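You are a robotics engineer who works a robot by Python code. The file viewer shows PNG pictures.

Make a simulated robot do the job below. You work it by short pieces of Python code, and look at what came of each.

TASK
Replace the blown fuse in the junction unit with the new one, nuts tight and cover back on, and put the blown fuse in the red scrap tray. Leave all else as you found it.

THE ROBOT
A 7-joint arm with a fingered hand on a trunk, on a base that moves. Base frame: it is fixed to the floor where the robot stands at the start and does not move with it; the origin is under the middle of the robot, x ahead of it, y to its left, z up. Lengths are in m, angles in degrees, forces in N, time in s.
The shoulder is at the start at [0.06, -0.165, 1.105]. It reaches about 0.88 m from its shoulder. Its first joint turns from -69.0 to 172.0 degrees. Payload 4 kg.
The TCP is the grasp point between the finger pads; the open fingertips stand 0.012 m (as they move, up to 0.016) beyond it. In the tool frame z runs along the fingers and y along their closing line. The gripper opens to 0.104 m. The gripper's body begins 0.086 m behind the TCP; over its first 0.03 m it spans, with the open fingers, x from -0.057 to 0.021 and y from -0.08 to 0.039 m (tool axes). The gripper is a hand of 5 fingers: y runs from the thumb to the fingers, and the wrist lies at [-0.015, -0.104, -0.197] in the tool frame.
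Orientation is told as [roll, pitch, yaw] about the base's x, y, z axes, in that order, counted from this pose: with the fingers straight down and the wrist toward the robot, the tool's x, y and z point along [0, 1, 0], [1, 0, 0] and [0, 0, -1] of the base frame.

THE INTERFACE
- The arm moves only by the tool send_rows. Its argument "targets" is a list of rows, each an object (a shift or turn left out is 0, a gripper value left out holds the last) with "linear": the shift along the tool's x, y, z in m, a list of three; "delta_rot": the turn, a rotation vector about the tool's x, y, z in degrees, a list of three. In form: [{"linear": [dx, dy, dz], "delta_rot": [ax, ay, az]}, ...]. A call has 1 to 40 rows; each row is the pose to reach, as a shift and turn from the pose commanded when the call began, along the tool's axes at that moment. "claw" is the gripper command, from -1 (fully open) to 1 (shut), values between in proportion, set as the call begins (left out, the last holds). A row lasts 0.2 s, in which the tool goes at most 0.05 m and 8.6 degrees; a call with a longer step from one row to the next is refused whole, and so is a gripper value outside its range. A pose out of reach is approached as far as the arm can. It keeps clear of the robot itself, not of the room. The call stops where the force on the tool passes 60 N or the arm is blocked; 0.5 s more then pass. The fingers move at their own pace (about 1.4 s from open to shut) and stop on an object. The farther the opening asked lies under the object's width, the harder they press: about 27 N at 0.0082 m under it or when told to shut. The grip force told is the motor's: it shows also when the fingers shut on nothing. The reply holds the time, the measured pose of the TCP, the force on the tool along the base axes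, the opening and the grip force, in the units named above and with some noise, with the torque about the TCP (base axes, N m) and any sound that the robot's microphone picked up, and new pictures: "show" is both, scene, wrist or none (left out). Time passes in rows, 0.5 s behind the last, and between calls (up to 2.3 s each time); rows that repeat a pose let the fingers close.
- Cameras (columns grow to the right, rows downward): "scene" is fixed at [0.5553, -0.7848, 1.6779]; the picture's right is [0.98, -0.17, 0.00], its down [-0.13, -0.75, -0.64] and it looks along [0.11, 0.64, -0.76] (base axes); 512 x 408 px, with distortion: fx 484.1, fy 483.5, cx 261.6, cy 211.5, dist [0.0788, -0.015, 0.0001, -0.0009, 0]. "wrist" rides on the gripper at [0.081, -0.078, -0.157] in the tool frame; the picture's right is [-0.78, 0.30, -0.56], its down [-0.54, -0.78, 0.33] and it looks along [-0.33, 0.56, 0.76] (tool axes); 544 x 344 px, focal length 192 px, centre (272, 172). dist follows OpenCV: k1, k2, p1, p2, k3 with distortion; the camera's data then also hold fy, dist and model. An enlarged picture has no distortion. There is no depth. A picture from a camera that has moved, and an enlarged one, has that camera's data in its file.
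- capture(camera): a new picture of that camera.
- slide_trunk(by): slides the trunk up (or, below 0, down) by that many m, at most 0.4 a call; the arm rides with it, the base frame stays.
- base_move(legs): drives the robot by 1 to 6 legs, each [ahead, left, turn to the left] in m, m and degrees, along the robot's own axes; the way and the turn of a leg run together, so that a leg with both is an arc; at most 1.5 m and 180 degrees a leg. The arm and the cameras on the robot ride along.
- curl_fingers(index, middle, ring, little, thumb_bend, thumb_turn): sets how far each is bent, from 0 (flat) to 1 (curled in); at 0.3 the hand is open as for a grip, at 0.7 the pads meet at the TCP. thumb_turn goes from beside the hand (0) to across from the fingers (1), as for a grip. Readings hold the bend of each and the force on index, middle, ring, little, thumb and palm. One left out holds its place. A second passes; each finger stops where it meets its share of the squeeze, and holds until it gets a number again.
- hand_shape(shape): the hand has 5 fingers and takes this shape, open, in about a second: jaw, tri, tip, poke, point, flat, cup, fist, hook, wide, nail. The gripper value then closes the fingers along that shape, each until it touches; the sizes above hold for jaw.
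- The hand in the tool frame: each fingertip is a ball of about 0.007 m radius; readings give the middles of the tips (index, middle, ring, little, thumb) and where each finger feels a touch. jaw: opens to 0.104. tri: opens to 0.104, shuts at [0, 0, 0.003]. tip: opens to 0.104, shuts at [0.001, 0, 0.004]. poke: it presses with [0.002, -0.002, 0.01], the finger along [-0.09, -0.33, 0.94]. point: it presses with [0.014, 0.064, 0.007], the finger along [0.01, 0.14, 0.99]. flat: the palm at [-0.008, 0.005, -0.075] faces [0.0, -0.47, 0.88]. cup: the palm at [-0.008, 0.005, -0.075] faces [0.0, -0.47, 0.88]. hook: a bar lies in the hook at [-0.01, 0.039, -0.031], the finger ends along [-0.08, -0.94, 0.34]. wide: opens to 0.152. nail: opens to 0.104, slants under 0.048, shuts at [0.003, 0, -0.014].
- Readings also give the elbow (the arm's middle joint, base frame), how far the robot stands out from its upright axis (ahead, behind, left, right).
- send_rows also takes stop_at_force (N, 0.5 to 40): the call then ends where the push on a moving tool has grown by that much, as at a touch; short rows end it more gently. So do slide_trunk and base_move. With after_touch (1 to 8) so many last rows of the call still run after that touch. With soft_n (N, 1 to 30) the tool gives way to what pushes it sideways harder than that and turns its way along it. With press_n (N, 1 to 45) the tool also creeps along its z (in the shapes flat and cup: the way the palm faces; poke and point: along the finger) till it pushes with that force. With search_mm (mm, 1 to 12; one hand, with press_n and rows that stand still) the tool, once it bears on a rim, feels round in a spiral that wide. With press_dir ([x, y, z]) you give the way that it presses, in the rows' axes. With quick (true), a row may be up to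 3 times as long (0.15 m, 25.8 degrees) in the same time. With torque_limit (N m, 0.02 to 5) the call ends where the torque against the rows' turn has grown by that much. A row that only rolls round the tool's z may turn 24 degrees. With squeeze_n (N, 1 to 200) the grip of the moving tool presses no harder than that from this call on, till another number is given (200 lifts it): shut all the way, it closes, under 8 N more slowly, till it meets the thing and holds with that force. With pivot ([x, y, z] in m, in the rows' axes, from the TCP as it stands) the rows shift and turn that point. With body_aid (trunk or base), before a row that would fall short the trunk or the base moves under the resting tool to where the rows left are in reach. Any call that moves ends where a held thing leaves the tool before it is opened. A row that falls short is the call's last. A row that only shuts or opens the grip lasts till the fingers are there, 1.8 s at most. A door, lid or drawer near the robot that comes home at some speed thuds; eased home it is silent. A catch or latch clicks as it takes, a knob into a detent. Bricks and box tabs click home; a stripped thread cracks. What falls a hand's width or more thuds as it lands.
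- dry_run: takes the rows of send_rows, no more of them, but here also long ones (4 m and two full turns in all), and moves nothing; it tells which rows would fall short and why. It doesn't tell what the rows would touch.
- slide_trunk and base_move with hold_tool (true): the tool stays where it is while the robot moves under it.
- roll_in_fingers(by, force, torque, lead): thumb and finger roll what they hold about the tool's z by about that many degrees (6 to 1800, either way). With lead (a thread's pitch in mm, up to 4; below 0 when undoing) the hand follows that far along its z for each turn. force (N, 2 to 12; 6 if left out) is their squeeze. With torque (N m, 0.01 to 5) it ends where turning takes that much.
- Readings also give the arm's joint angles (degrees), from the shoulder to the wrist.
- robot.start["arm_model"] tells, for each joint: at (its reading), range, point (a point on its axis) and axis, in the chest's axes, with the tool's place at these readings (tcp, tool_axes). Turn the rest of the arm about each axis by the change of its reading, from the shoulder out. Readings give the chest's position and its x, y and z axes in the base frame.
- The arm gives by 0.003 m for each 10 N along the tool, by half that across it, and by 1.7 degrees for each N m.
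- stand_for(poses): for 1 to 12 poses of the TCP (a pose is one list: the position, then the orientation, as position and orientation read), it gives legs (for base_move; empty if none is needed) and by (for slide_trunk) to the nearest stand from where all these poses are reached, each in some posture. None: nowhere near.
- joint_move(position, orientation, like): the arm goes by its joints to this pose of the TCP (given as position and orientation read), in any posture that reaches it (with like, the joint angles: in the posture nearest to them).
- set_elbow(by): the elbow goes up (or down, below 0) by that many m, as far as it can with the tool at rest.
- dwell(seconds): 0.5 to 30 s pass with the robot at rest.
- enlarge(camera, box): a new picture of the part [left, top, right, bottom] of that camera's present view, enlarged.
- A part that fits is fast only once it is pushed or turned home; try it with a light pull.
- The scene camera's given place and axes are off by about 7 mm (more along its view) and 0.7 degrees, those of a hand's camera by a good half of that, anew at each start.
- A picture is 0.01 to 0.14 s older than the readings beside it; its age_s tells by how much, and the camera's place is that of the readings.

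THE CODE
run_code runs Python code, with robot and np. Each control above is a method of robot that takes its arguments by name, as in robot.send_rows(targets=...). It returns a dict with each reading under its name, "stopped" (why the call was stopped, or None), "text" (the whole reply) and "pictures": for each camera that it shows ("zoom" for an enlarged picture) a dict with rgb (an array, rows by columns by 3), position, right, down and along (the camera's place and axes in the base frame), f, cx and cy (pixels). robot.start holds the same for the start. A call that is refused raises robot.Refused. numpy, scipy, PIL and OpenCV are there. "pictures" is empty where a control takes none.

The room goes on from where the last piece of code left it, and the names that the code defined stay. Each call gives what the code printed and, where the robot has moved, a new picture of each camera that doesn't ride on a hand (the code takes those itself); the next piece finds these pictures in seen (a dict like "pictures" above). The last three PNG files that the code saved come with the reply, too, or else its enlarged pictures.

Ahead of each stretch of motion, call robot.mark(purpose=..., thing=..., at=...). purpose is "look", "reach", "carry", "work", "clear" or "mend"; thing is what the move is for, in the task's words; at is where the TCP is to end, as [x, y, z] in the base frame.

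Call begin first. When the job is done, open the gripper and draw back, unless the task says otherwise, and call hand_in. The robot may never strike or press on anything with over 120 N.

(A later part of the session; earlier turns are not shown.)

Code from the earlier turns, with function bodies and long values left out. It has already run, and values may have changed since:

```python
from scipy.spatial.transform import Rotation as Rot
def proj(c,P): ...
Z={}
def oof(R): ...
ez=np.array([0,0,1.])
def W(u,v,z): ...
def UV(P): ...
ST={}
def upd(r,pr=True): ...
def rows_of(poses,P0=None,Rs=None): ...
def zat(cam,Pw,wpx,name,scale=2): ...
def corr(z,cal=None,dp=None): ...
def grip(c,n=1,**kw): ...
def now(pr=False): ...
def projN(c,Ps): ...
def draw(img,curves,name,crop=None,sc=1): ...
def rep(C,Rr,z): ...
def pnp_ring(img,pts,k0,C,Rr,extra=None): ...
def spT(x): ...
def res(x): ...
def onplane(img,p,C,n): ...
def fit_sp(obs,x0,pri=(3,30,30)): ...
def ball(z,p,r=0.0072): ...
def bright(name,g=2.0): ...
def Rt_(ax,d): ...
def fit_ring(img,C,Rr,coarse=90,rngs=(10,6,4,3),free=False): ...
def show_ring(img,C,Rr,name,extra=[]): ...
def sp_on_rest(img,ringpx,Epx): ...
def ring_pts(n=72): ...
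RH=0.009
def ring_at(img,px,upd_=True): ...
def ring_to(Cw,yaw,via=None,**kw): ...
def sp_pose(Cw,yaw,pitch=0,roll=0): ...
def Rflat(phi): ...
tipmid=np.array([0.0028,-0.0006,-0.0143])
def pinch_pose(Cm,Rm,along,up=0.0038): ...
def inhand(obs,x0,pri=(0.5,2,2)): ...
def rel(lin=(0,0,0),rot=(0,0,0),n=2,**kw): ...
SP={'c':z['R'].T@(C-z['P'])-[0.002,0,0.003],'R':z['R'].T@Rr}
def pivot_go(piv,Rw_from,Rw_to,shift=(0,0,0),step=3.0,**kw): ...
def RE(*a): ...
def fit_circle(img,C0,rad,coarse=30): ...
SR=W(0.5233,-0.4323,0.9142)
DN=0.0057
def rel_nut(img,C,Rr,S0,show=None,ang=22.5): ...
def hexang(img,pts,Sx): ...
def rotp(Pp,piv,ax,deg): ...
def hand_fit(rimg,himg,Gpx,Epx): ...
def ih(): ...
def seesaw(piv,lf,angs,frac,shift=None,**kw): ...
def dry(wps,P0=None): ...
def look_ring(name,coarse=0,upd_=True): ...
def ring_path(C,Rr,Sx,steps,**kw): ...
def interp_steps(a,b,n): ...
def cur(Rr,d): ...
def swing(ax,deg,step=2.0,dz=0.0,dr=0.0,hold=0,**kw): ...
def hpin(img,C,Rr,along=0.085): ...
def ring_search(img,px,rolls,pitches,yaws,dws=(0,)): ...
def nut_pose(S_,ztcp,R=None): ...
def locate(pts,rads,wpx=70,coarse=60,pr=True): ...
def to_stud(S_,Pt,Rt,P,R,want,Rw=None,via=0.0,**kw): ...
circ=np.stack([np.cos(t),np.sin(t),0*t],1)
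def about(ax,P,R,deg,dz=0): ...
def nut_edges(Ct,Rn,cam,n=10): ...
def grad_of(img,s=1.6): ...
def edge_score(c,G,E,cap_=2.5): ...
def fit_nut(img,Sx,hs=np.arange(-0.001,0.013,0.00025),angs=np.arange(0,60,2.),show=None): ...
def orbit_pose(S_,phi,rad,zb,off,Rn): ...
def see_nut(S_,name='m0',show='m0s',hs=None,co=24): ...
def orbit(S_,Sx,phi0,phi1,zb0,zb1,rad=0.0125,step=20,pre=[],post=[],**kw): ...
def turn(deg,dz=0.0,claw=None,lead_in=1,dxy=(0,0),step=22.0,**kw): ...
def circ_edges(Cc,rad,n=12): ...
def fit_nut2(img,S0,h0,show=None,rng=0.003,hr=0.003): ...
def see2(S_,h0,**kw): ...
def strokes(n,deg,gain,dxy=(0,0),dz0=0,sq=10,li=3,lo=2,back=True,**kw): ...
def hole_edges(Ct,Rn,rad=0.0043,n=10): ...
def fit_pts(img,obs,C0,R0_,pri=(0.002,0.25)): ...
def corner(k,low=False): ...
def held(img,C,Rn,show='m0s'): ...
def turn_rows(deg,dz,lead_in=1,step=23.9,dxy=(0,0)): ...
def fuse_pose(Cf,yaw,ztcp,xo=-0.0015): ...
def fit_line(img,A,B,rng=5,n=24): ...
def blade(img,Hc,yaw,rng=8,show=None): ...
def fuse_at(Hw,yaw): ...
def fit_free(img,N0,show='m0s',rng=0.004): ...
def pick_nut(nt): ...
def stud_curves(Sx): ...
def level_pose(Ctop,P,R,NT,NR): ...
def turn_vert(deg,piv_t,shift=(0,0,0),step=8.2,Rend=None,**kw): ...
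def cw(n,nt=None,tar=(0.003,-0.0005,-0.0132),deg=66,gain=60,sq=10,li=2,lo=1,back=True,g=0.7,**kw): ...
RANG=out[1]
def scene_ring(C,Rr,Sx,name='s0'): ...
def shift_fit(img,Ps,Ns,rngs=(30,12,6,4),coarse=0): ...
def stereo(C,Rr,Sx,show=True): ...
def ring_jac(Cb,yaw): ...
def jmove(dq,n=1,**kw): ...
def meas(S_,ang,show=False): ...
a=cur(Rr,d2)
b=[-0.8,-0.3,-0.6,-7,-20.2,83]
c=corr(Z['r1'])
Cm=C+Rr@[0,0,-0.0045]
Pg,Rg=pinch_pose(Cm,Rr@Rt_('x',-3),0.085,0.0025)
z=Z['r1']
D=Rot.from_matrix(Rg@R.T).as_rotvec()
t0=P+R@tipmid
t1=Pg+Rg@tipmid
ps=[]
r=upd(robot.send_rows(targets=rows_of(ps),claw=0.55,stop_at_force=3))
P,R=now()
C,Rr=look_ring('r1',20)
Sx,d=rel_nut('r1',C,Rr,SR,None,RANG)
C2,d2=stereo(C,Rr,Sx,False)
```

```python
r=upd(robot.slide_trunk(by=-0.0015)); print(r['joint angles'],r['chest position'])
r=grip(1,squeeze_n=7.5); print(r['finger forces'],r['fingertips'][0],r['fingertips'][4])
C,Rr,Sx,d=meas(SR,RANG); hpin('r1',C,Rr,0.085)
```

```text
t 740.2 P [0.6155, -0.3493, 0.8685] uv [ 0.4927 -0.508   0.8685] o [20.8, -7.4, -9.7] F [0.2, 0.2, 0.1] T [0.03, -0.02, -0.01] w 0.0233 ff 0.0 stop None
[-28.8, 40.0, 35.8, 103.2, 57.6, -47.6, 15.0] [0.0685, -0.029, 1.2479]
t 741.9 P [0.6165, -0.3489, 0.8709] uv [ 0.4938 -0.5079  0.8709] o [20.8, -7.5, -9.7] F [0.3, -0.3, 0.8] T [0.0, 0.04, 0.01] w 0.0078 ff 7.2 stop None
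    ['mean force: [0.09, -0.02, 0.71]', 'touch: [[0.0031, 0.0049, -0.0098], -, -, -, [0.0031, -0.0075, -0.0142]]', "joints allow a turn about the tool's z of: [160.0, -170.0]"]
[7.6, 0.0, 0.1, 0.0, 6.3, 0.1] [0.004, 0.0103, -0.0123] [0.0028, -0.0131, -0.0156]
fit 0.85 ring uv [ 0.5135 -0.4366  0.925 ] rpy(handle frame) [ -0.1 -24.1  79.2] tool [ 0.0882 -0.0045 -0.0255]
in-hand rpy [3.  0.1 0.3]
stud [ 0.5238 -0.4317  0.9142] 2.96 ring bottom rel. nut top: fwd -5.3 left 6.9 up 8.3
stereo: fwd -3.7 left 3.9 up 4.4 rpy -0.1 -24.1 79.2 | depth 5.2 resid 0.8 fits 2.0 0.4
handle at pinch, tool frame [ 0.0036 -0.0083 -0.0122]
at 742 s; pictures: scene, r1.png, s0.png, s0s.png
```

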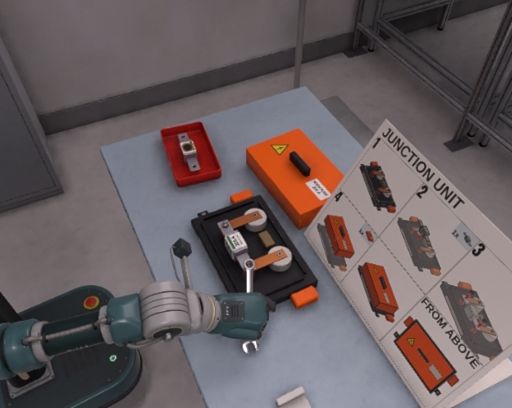

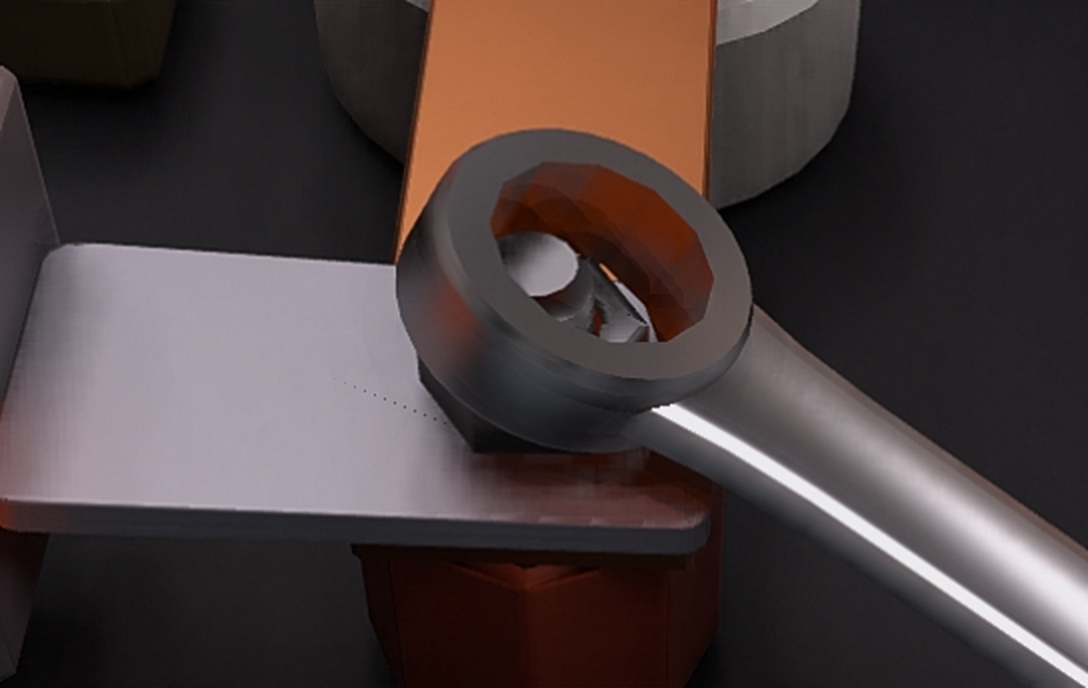

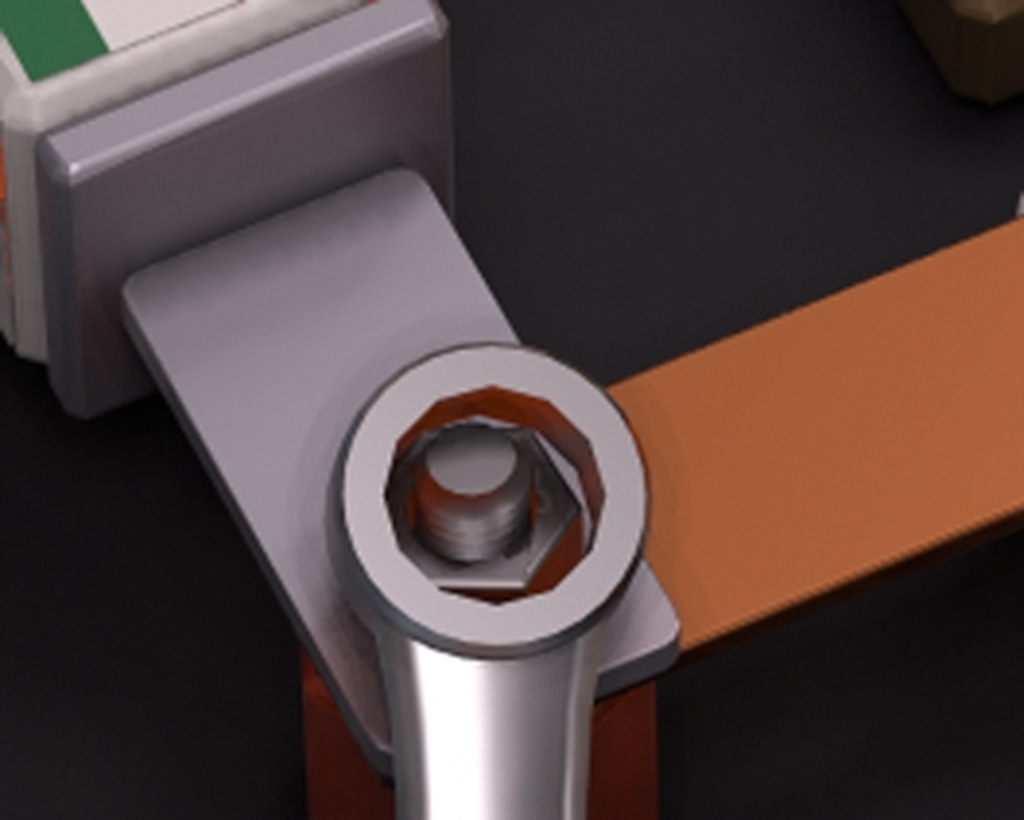

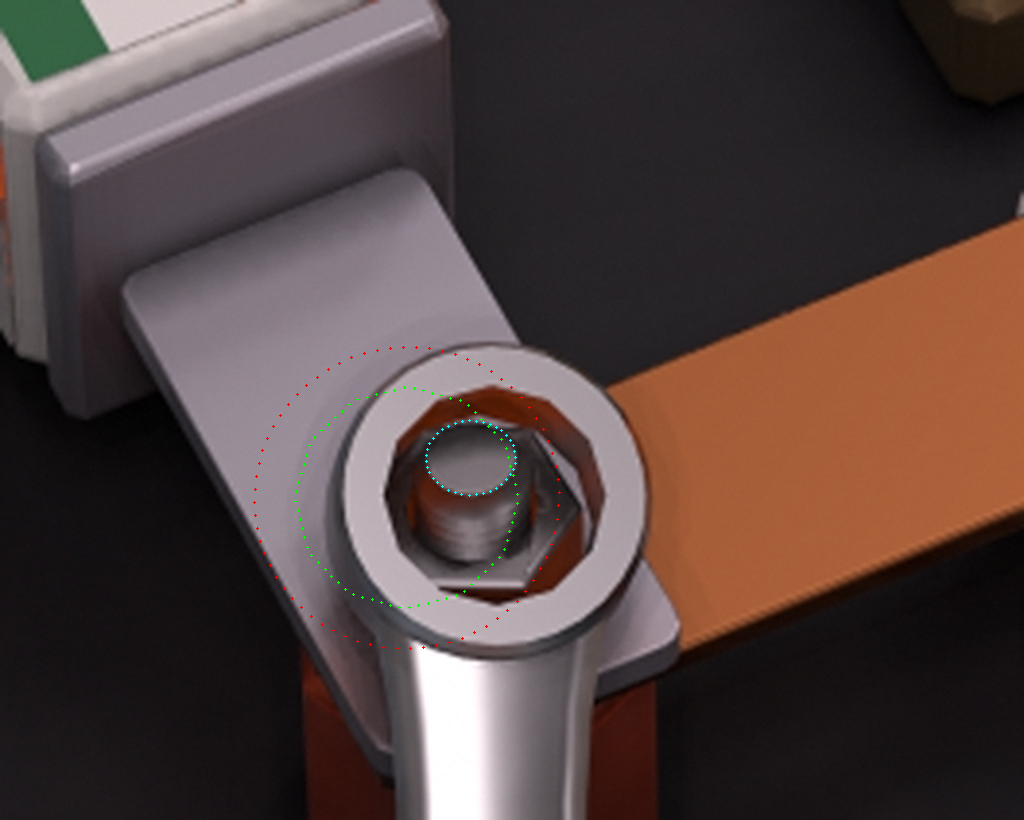

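```python
def refit(px,S_,ang,rolls,pitches,yaws,show=None):
    C,Rr=ring_search('r1',px,rolls,pitches,yaws,(0,0.003)); z=Z['r1']; SP.update(c=z['R'].T@(C-z['P']),R=z['R'].T@Rr); ih()
    Sx,d=rel_nut('r1',C,Rr,S_,show,ang); C2,d2=stereo(C,Rr,Sx); hpin('r1',C2,Rr,0.085); return C2,Rr,Sx,d2
C,Rr,Sx,d=refit((602,252),SR,RANG,(2,8,15),(-21,),(83,),'r1s')
```

```text
fit 0.29 ring uv [ 0.5216 -0.4366  0.9181] rpy(handle frame) [  6.  -21.   82.5] tool [ 0.0888  0.0017 -0.0169]
in-hand rpy [13.8 -0.1 -0.5]
stud [ 0.5238 -0.4317  0.9142] 2.96 ring bottom rel. nut top: fwd -2.1 left 1.0 up 1.3
stereo: fwd -1.3 left -0.6 up -0.6 rpy 6.0 -21.0 82.5 | depth 2.5 resid 0.0 fits 0.8 0.4
handle at pinch, tool frame [ 0.0039  0.0012 -0.0102]
at 742 s; pictures: r1s.png, s0.png, s0s.png
```

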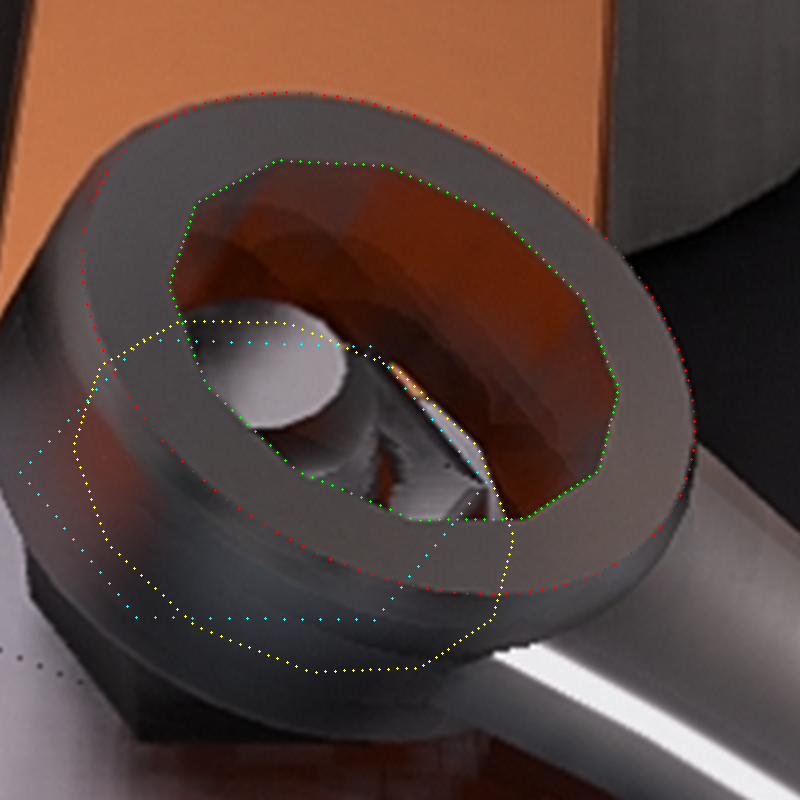

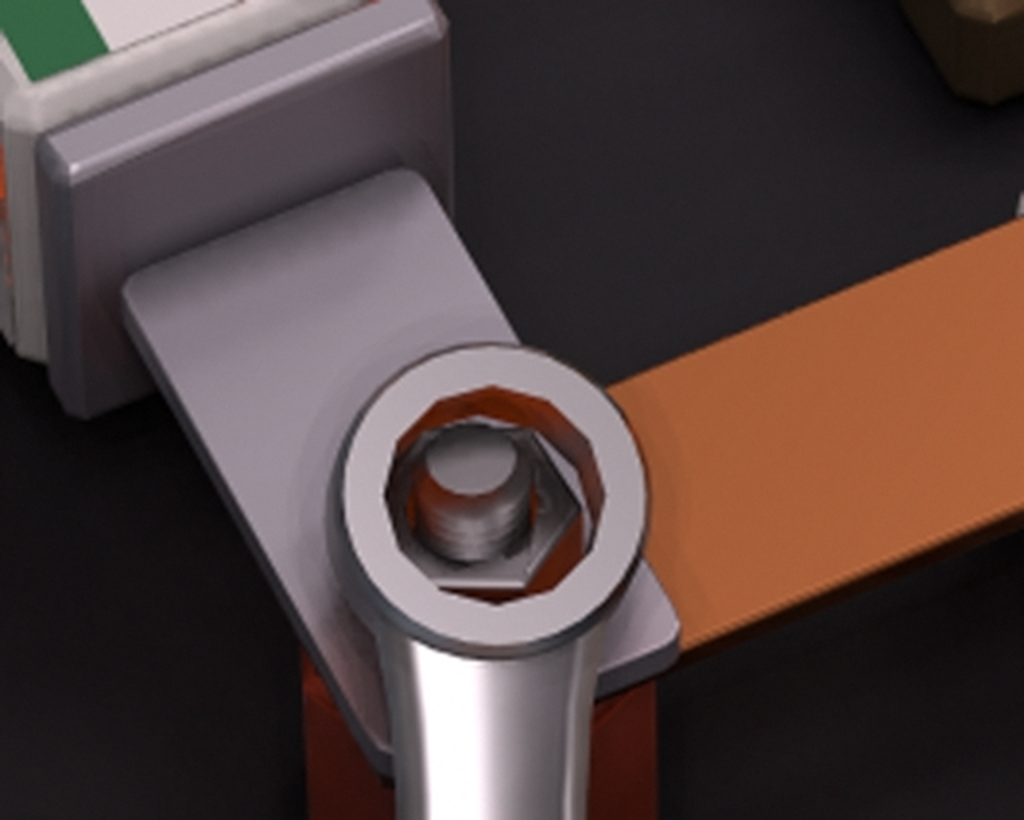

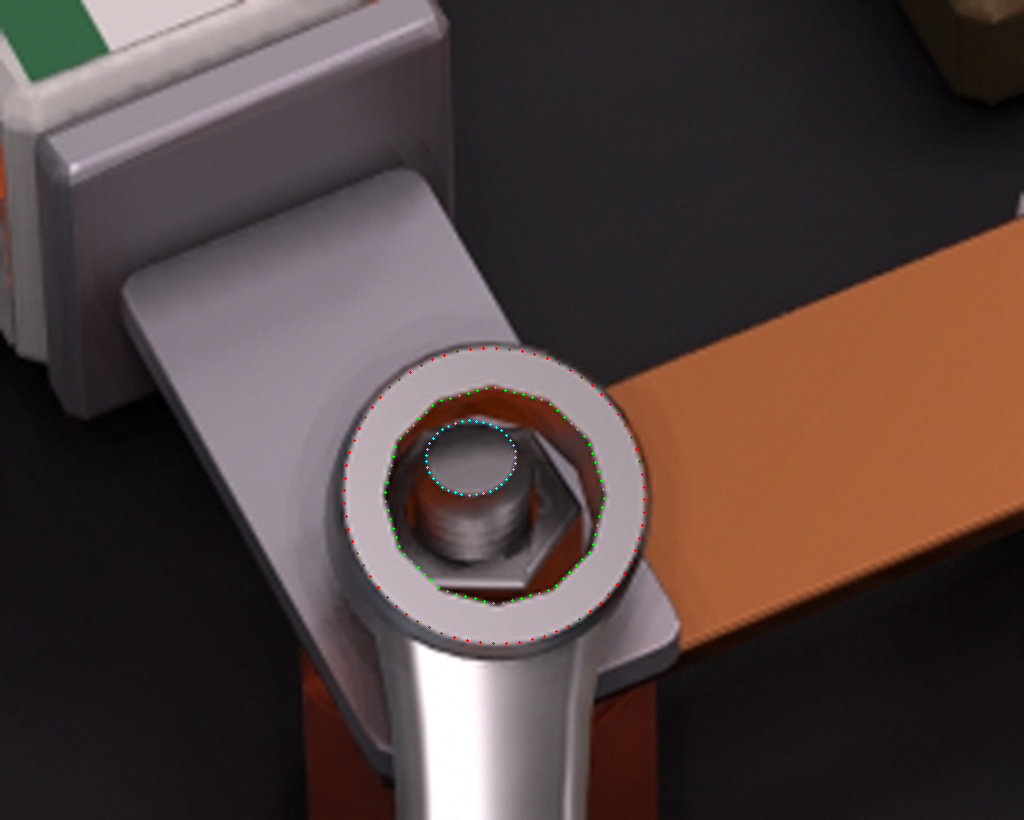

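```python
a=cur(Rr,d); print(np.round(a,1))
P,R=now(); robot.mark(purpose='carry',thing='spanner',at=[float(x) for x in P+ez*0.027])
b=[0.6,-0.2,-1.0,3,-18,81.5]; c_=[1.0,0,-2.4,0.5,-10,80]
r=ring_path(C,Rr,Sx,interp_steps(a,b,2)+interp_steps(b,c_,3),stop_at_force=6)
C,Rr,Sx,d=meas(SR,RANG); hpin('r1',C,Rr,0.085)
```

```text
[ -1.3  -0.6  -0.6   6.  -21.   82.5]
t 743.4 P [0.6125, -0.3521, 0.8832] uv [ 0.4891 -0.5099  0.8832] o [10.2, -13.1, -11.7] F [-0.8, 0.9, 0.2] T [0.0, 0.03, 0.02] w 0.0069 ff 8.0 stop None
    ['touch: [[0.0002, 0.0053, -0.0087], -, -, -, [0.0022, -0.0065, -0.0145]]', "joints allow a turn about the tool's z of: [240.0, -200.0]"]
    [6.6, 0.0, 0.1, 0.0, 5.8, 0.0] [0.004, 0.0103, -0.0123] [0.0028, -0.0114, -0.016]
fit 0.49 ring uv [ 0.5253 -0.4329  0.9131] rpy(handle frame) [ -4.1 -20.2  89.4] tool [ 0.0895  0.0031 -0.015 ]
in-hand rpy [13.8 -0.1 -0.5]
stud [ 0.523  -0.4322  0.9142] 4.02 ring bottom rel. nut top: fwd 3.1 left -3.1 up -3.8
stereo: fwd 3.9 left -4.7 up -4.4 rpy -4.1 -20.2 89.4 | depth 1.6 resid 2.0 fits 2.0 0.3
handle at pinch, tool frame [0.0086 0.0121 0.0081]
at 743 s; pictures: scene, r1.png, s0.png, s0s.png
```

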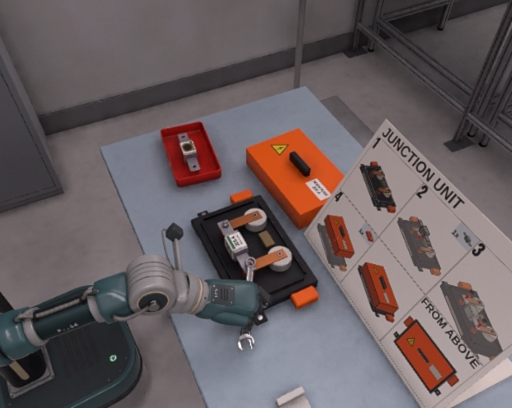

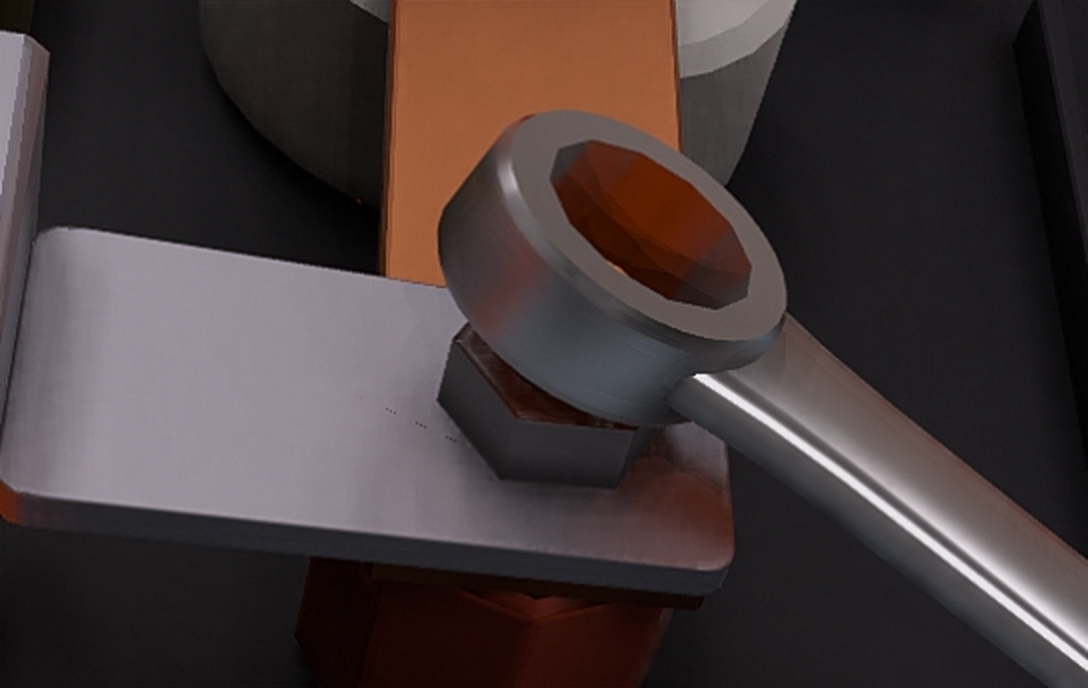

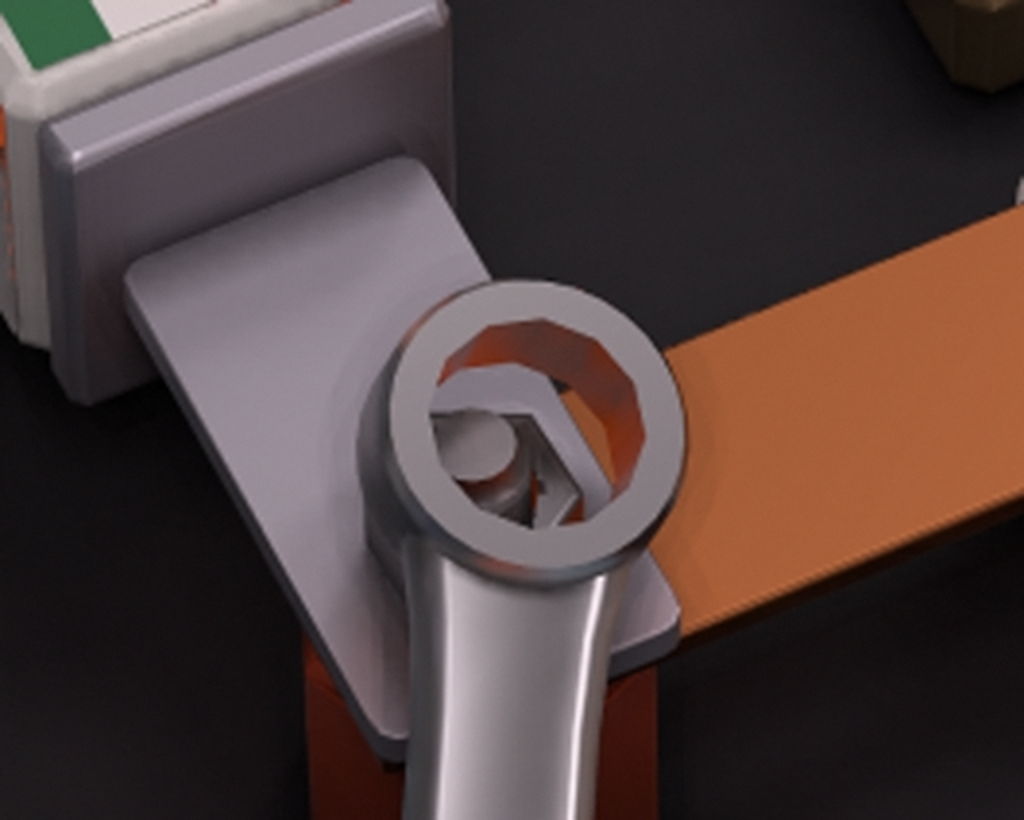

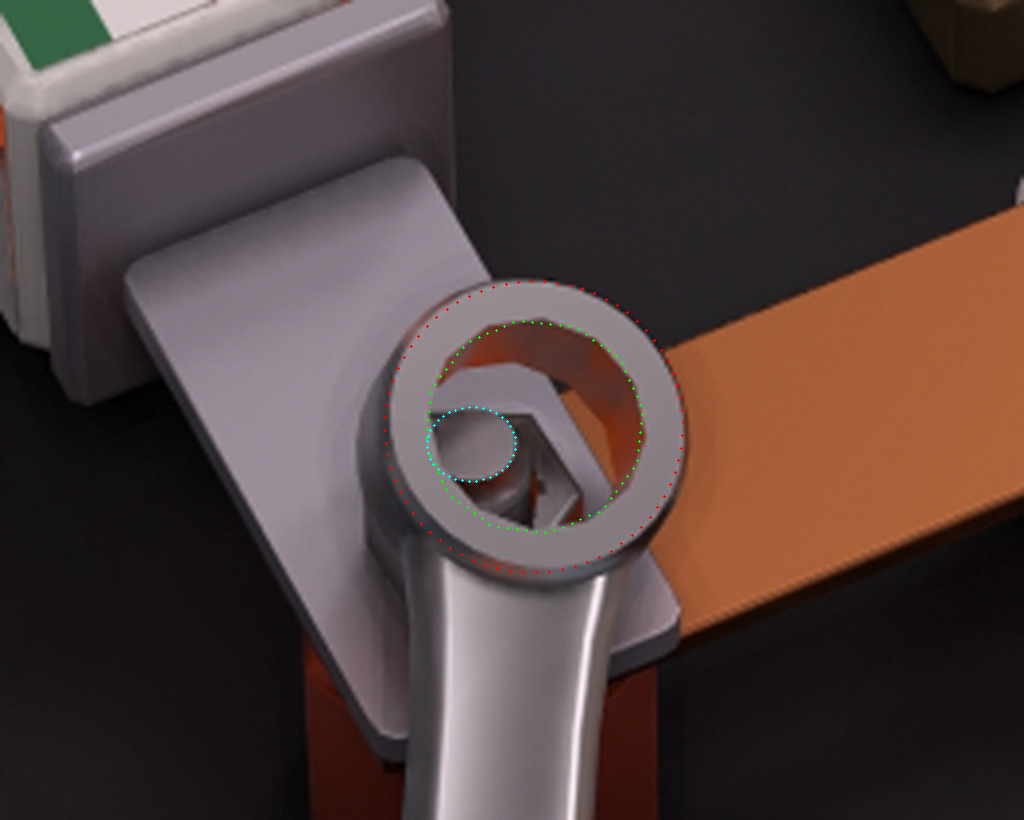

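```python
C,Rr=ring_search('r1',(652,225),(10,16,22),(-14,-10),(78,81),(0,0.003)); z=Z['r1']; SP.update(c=z['R'].T@(C-z['P']),R=z['R'].T@Rr); ih(); hpin('r1',C,Rr,0.085)
def scene_only(C,Rr,S_):
    zat('scene',S_,36,'s0'); c=corr(Z['s0']); o,i_,N=ring_pts(72); No=o/np.linalg.norm(o,axis=1)[:,None]
    sr,e1=shift_fit('s0',C+np.r_[o,i_]@Rr.T,np.r_[No,N]@Rr.T,(6,4,3),44); print(sr,e1)
    draw('s0',[(C+sr+o@Rr.T,'red'),(C+sr+i_@Rr.T,'lime'),(S_+0.003*circ,'cyan')],'s0s')
Sx=W(0.5232,-0.4318,0.9142); C2,d2=stereo(C,Rr,Sx); show_ring('r1',C,Rr,'r1s')
zat('wrist',z['P']+z['R']@[0.003,0,-0.012],80,'m0')
```

```text
fit 0.16 ring uv [ 0.5261 -0.4362  0.9185] rpy(handle frame) [ 14.7 -14.1  77.1] tool [ 0.0879  0.0064 -0.0202]
in-hand rpy [27.4 -3.2 -4. ]
handle at pinch, tool frame [ 0.0036 -0.0015 -0.0114]
stereo: fwd 0.0 left -2.2 up 2.2 rpy 14.7 -14.1 77.1 | depth -0.5 resid 1.1 fits 0.9 0.5
at 743 s; pictures: s0s.png, r1s.png, m0.png
```

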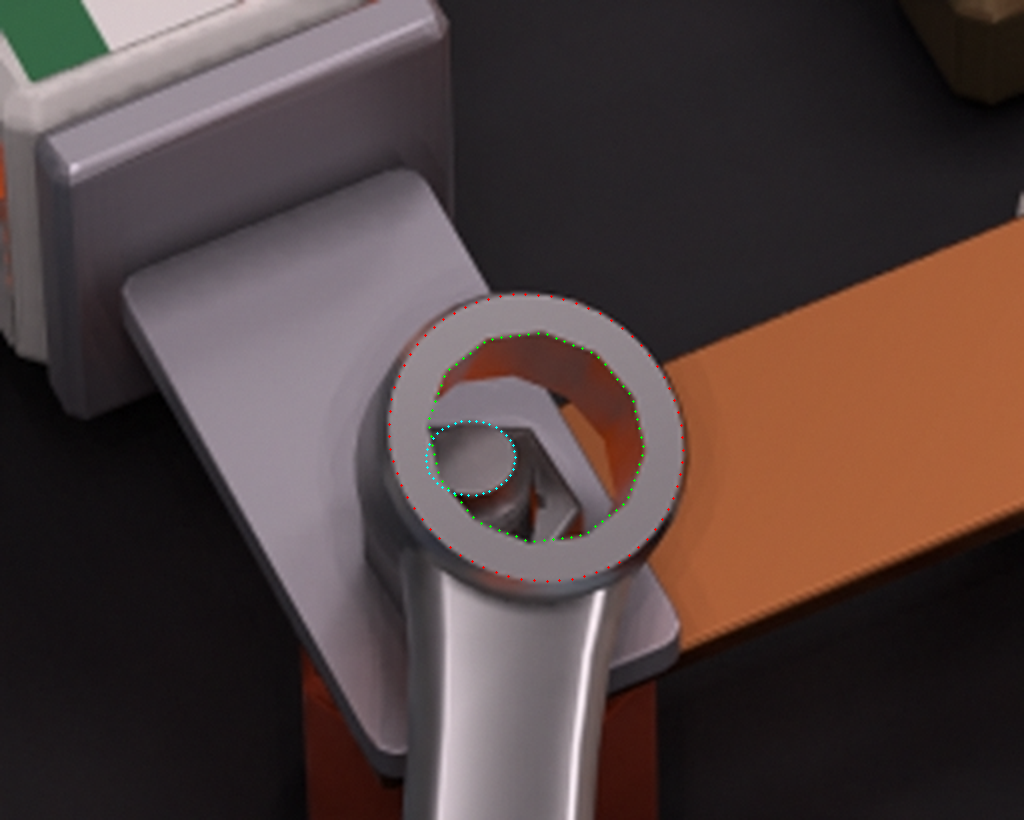

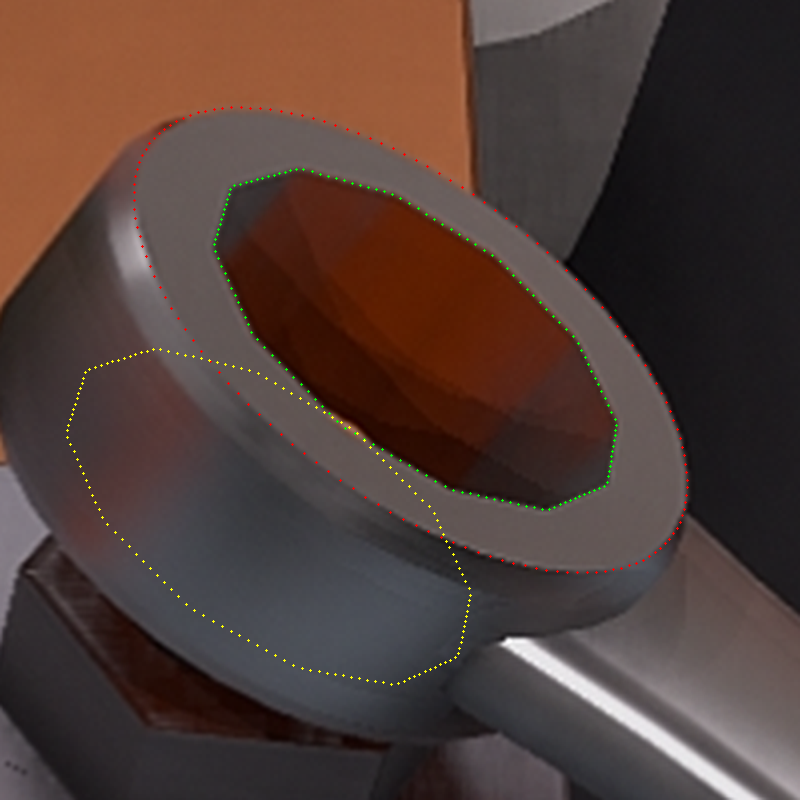

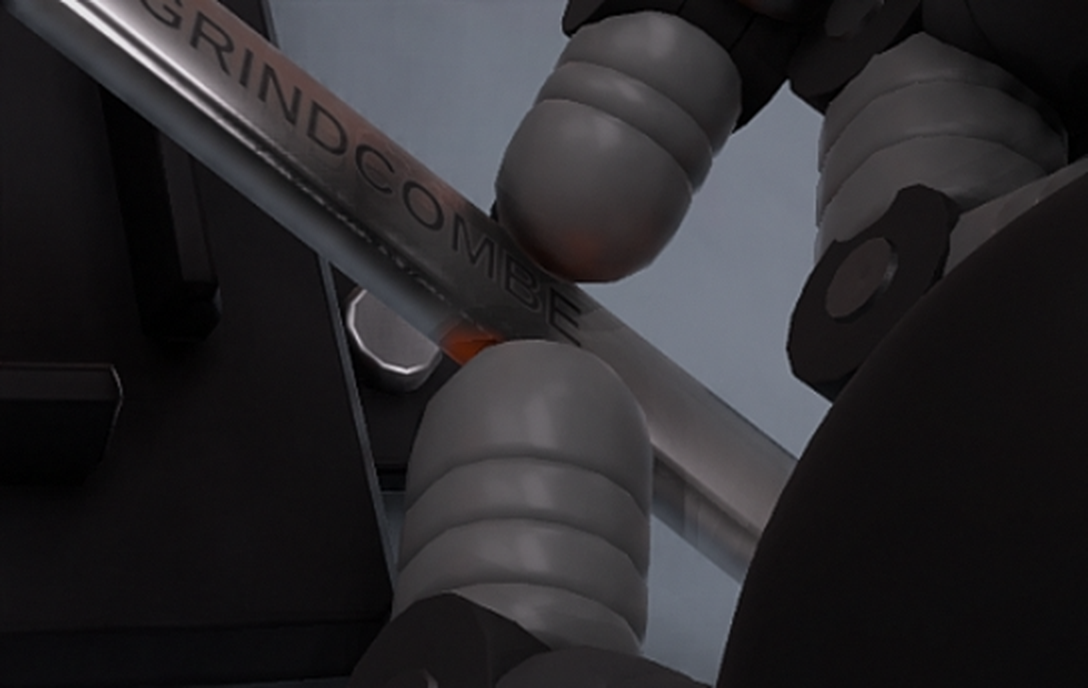

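```python
a=cur(Rr,d2); print(np.round(a,1))
P,R=now(); robot.mark(purpose='mend',thing='spanner',at=[float(x) for x in P-ez*0.012])
b=[-1.4,0.0,-0.5,0,-20.4,81]
r=ring_path(C2,Rr,Sx,interp_steps(a,b,5),stop_at_force=3)
r=grip(0.58,squeeze_n=5)
zat('wrist',SR,90,'r1'); c=corr(Z['r1'])
C,Rr,Sx,d=refit(proj(c,SR+[0,0,0.003]-0.0045*np.array([0.12,0.99,0])),SR,RANG,(-5,0,6),(-21,),(81,),'r1s')
```

```text
[  0.   -2.2   2.2  14.7 -14.1  77.1]
t 744.9 P [0.6162, -0.3516, 0.8743] uv [ 0.4927 -0.5104  0.8743] o [17.5, -26.9, -14.5] F [-0.2, -0.3, -0.7] T [0.03, 0.01, 0.02] w 0.0068 ff 8.3 stop None
    ['touch: [[0.0002, 0.0053, -0.0082], -, -, -, [0.0027, -0.0069, -0.0139]]', "joints allow a turn about the tool's z of: [280.0, -30.0]"]
    [7.2, 0.1, 0.1, 0.0, 7.0, 0.1] [0.004, 0.0103, -0.0123] [0.0028, -0.0114, -0.016]
t 746.4 P [0.6177, -0.3512, 0.8765] uv [ 0.4943 -0.5105  0.8765] o [17.6, -26.9, -14.5] F [0.9, -0.2, 5.0] T [0.0, 0.08, 0.0] w 0.026 ff 0.1 stop None
    ['mean force: [0.43, -0.23, 1.53]', 'touch: [-, -, -, -, [-0.0015, -0.0218, -0.008]]', "joints allow a turn about the tool's z of: [280.0, -30.0]"]
fit 0.21 ring uv [ 0.5205 -0.4363  0.9163] rpy(handle frame) [  4.7 -21.3  81.9] tool [ 0.0873  0.0061 -0.0172]
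in-hand rpy [32.4 -4.2 -4. ]
stud [ 0.5267 -0.4342  0.9142] 3.18 ring bottom rel. nut top: fwd -1.2 left 5.5 up -0.5
stereo: fwd -0.1 left 2.2 up -2.1 rpy 4.7 -21.3 81.9 | depth 3.8 resid 0.8 fits 1.1 1.4
handle at pinch, tool frame [ 0.0037 -0.0001 -0.004 ]
at 746 s; pictures: scene, r1s.png, s0.png, s0s.png
```

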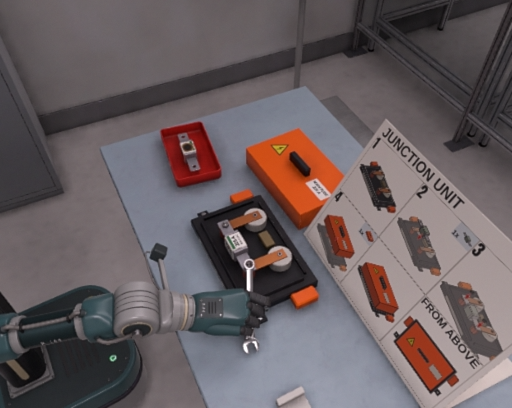

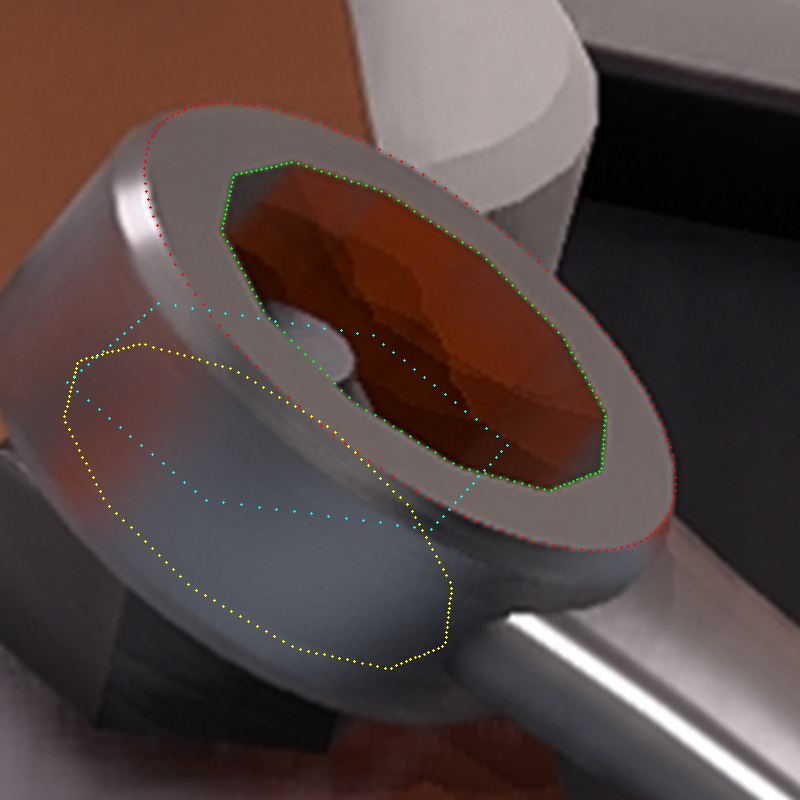

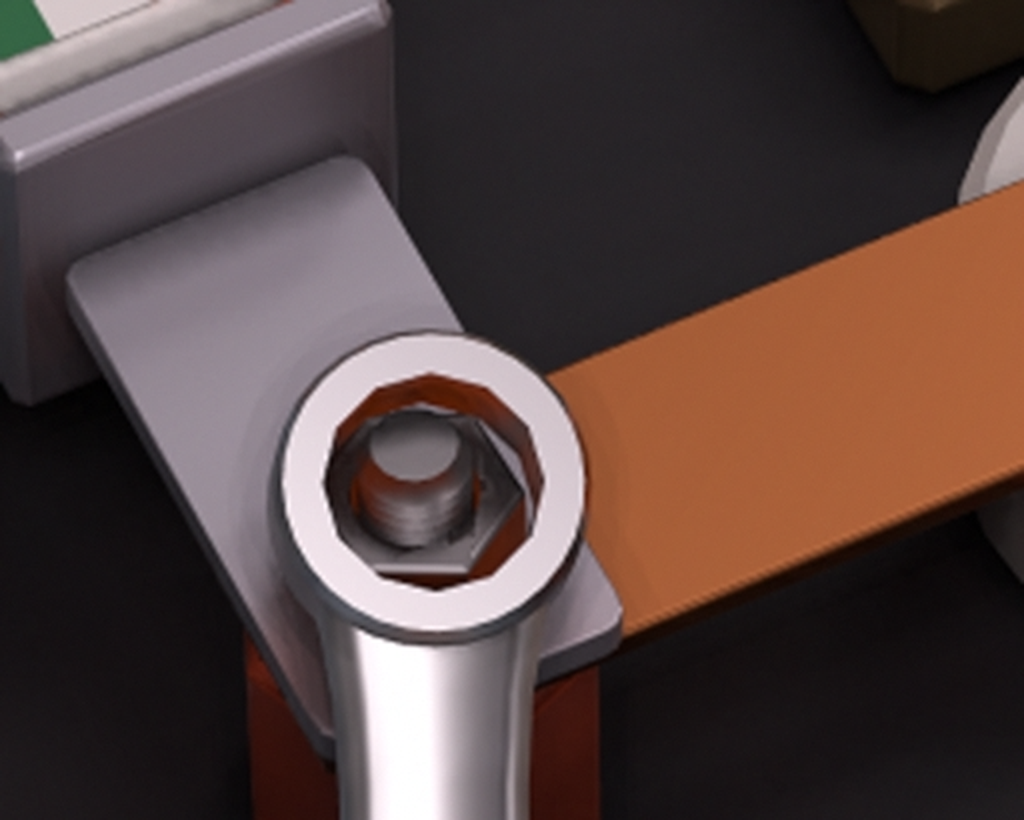

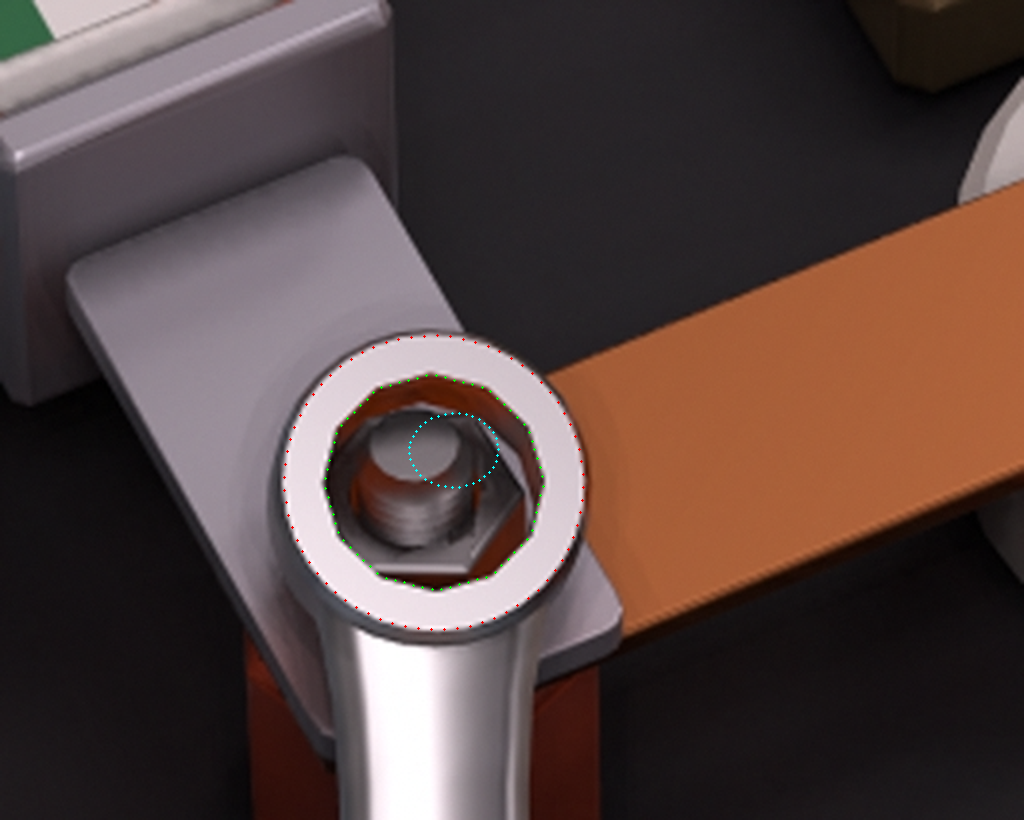

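```python
Rr=RE(4.7,-21.0,82.0); fw=np.array([np.cos(np.radians(82)),np.sin(np.radians(82)),0]); lf=np.cross(ez,fw)
C=SR-[0,0,DN]+(-1.3*fw-0.5*lf-0.5*ez)*1e-3+Rr@[0,0,RH]
Cm=C+Rr@[0,0,-0.0045]
Pg,Rg=pinch_pose(Cm,Rr@Rt_('x',1),0.087,0.002); print(Pg,oof(Rg))
P,R=now()
D=Rot.from_matrix(Rg@R.T).as_rotvec(); t0=P+R@tipmid; t1=Pg+Rg@tipmid; ps=[]
for k in (0.1,0.3,0.52,0.74,0.92,1.0):
    Rk=Rot.from_rotvec(D*k).as_matrix()@R; ps.append((t0+(t1-t0)*k+ez*0.003*np.sin(np.pi*k)-Rk@tipmid,Rk))
robot.mark(purpose='reach',thing='spanner',at=[float(x) for x in Pg])
r=upd(robot.send_rows(targets=rows_of(ps))); print(r['finger forces'],r['fingertips'])
P,R=now(); SP.update(c=R.T@(C-P),R=R.T@Rr)
C,Rr,Sx,d=meas(SR,RANG); hpin('r1',C,Rr,0.087)
```

```text
[ 0.6124 -0.3496  0.8685] [21.0952  5.3203 -5.9514]
t 748.1 P [0.6148, -0.35, 0.8671] uv [ 0.4919 -0.5085  0.8671] o [21.0, 5.5, -6.0] F [0.9, 0.8, 0.8] T [0.04, 0.01, -0.01] w 0.0232 ff 0.1 stop None
    ["joints allow a turn about the tool's z of: [170.0, -120.0]"]
[0.0, 0.0, 0.0, 0.1, 0.1, 0.0] [[0.0026, 0.0174, -0.0131], [-0.0082, -0.0028, -0.0467], [-0.0251, -0.007, -0.0562], [-0.0356, -0.0084, -0.0625], [0.0031, -0.0192, -0.0149]]
fit 0.24 ring uv [ 0.5223 -0.4362  0.9173] rpy(handle frame) [  4.1 -21.2  82. ] tool [ 0.0899 -0.0025 -0.019 ]
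in-hand rpy [-1.6 -0.2  0.5]
stud [ 0.5236 -0.4314  0.9142] 2.97 ring bottom rel. nut top: fwd -1.7 left -0.1 up 0.5
stereo: fwd -1.3 left -0.6 up -0.6 rpy 4.1 -21.2 82.0 | depth 1.2 resid 0.0 fits 0.8 0.5
handle at pinch, tool frame [ 0.003  -0.001  -0.0131]
at 748 s; pictures: scene, r1.png, s0.png, s0s.png
```

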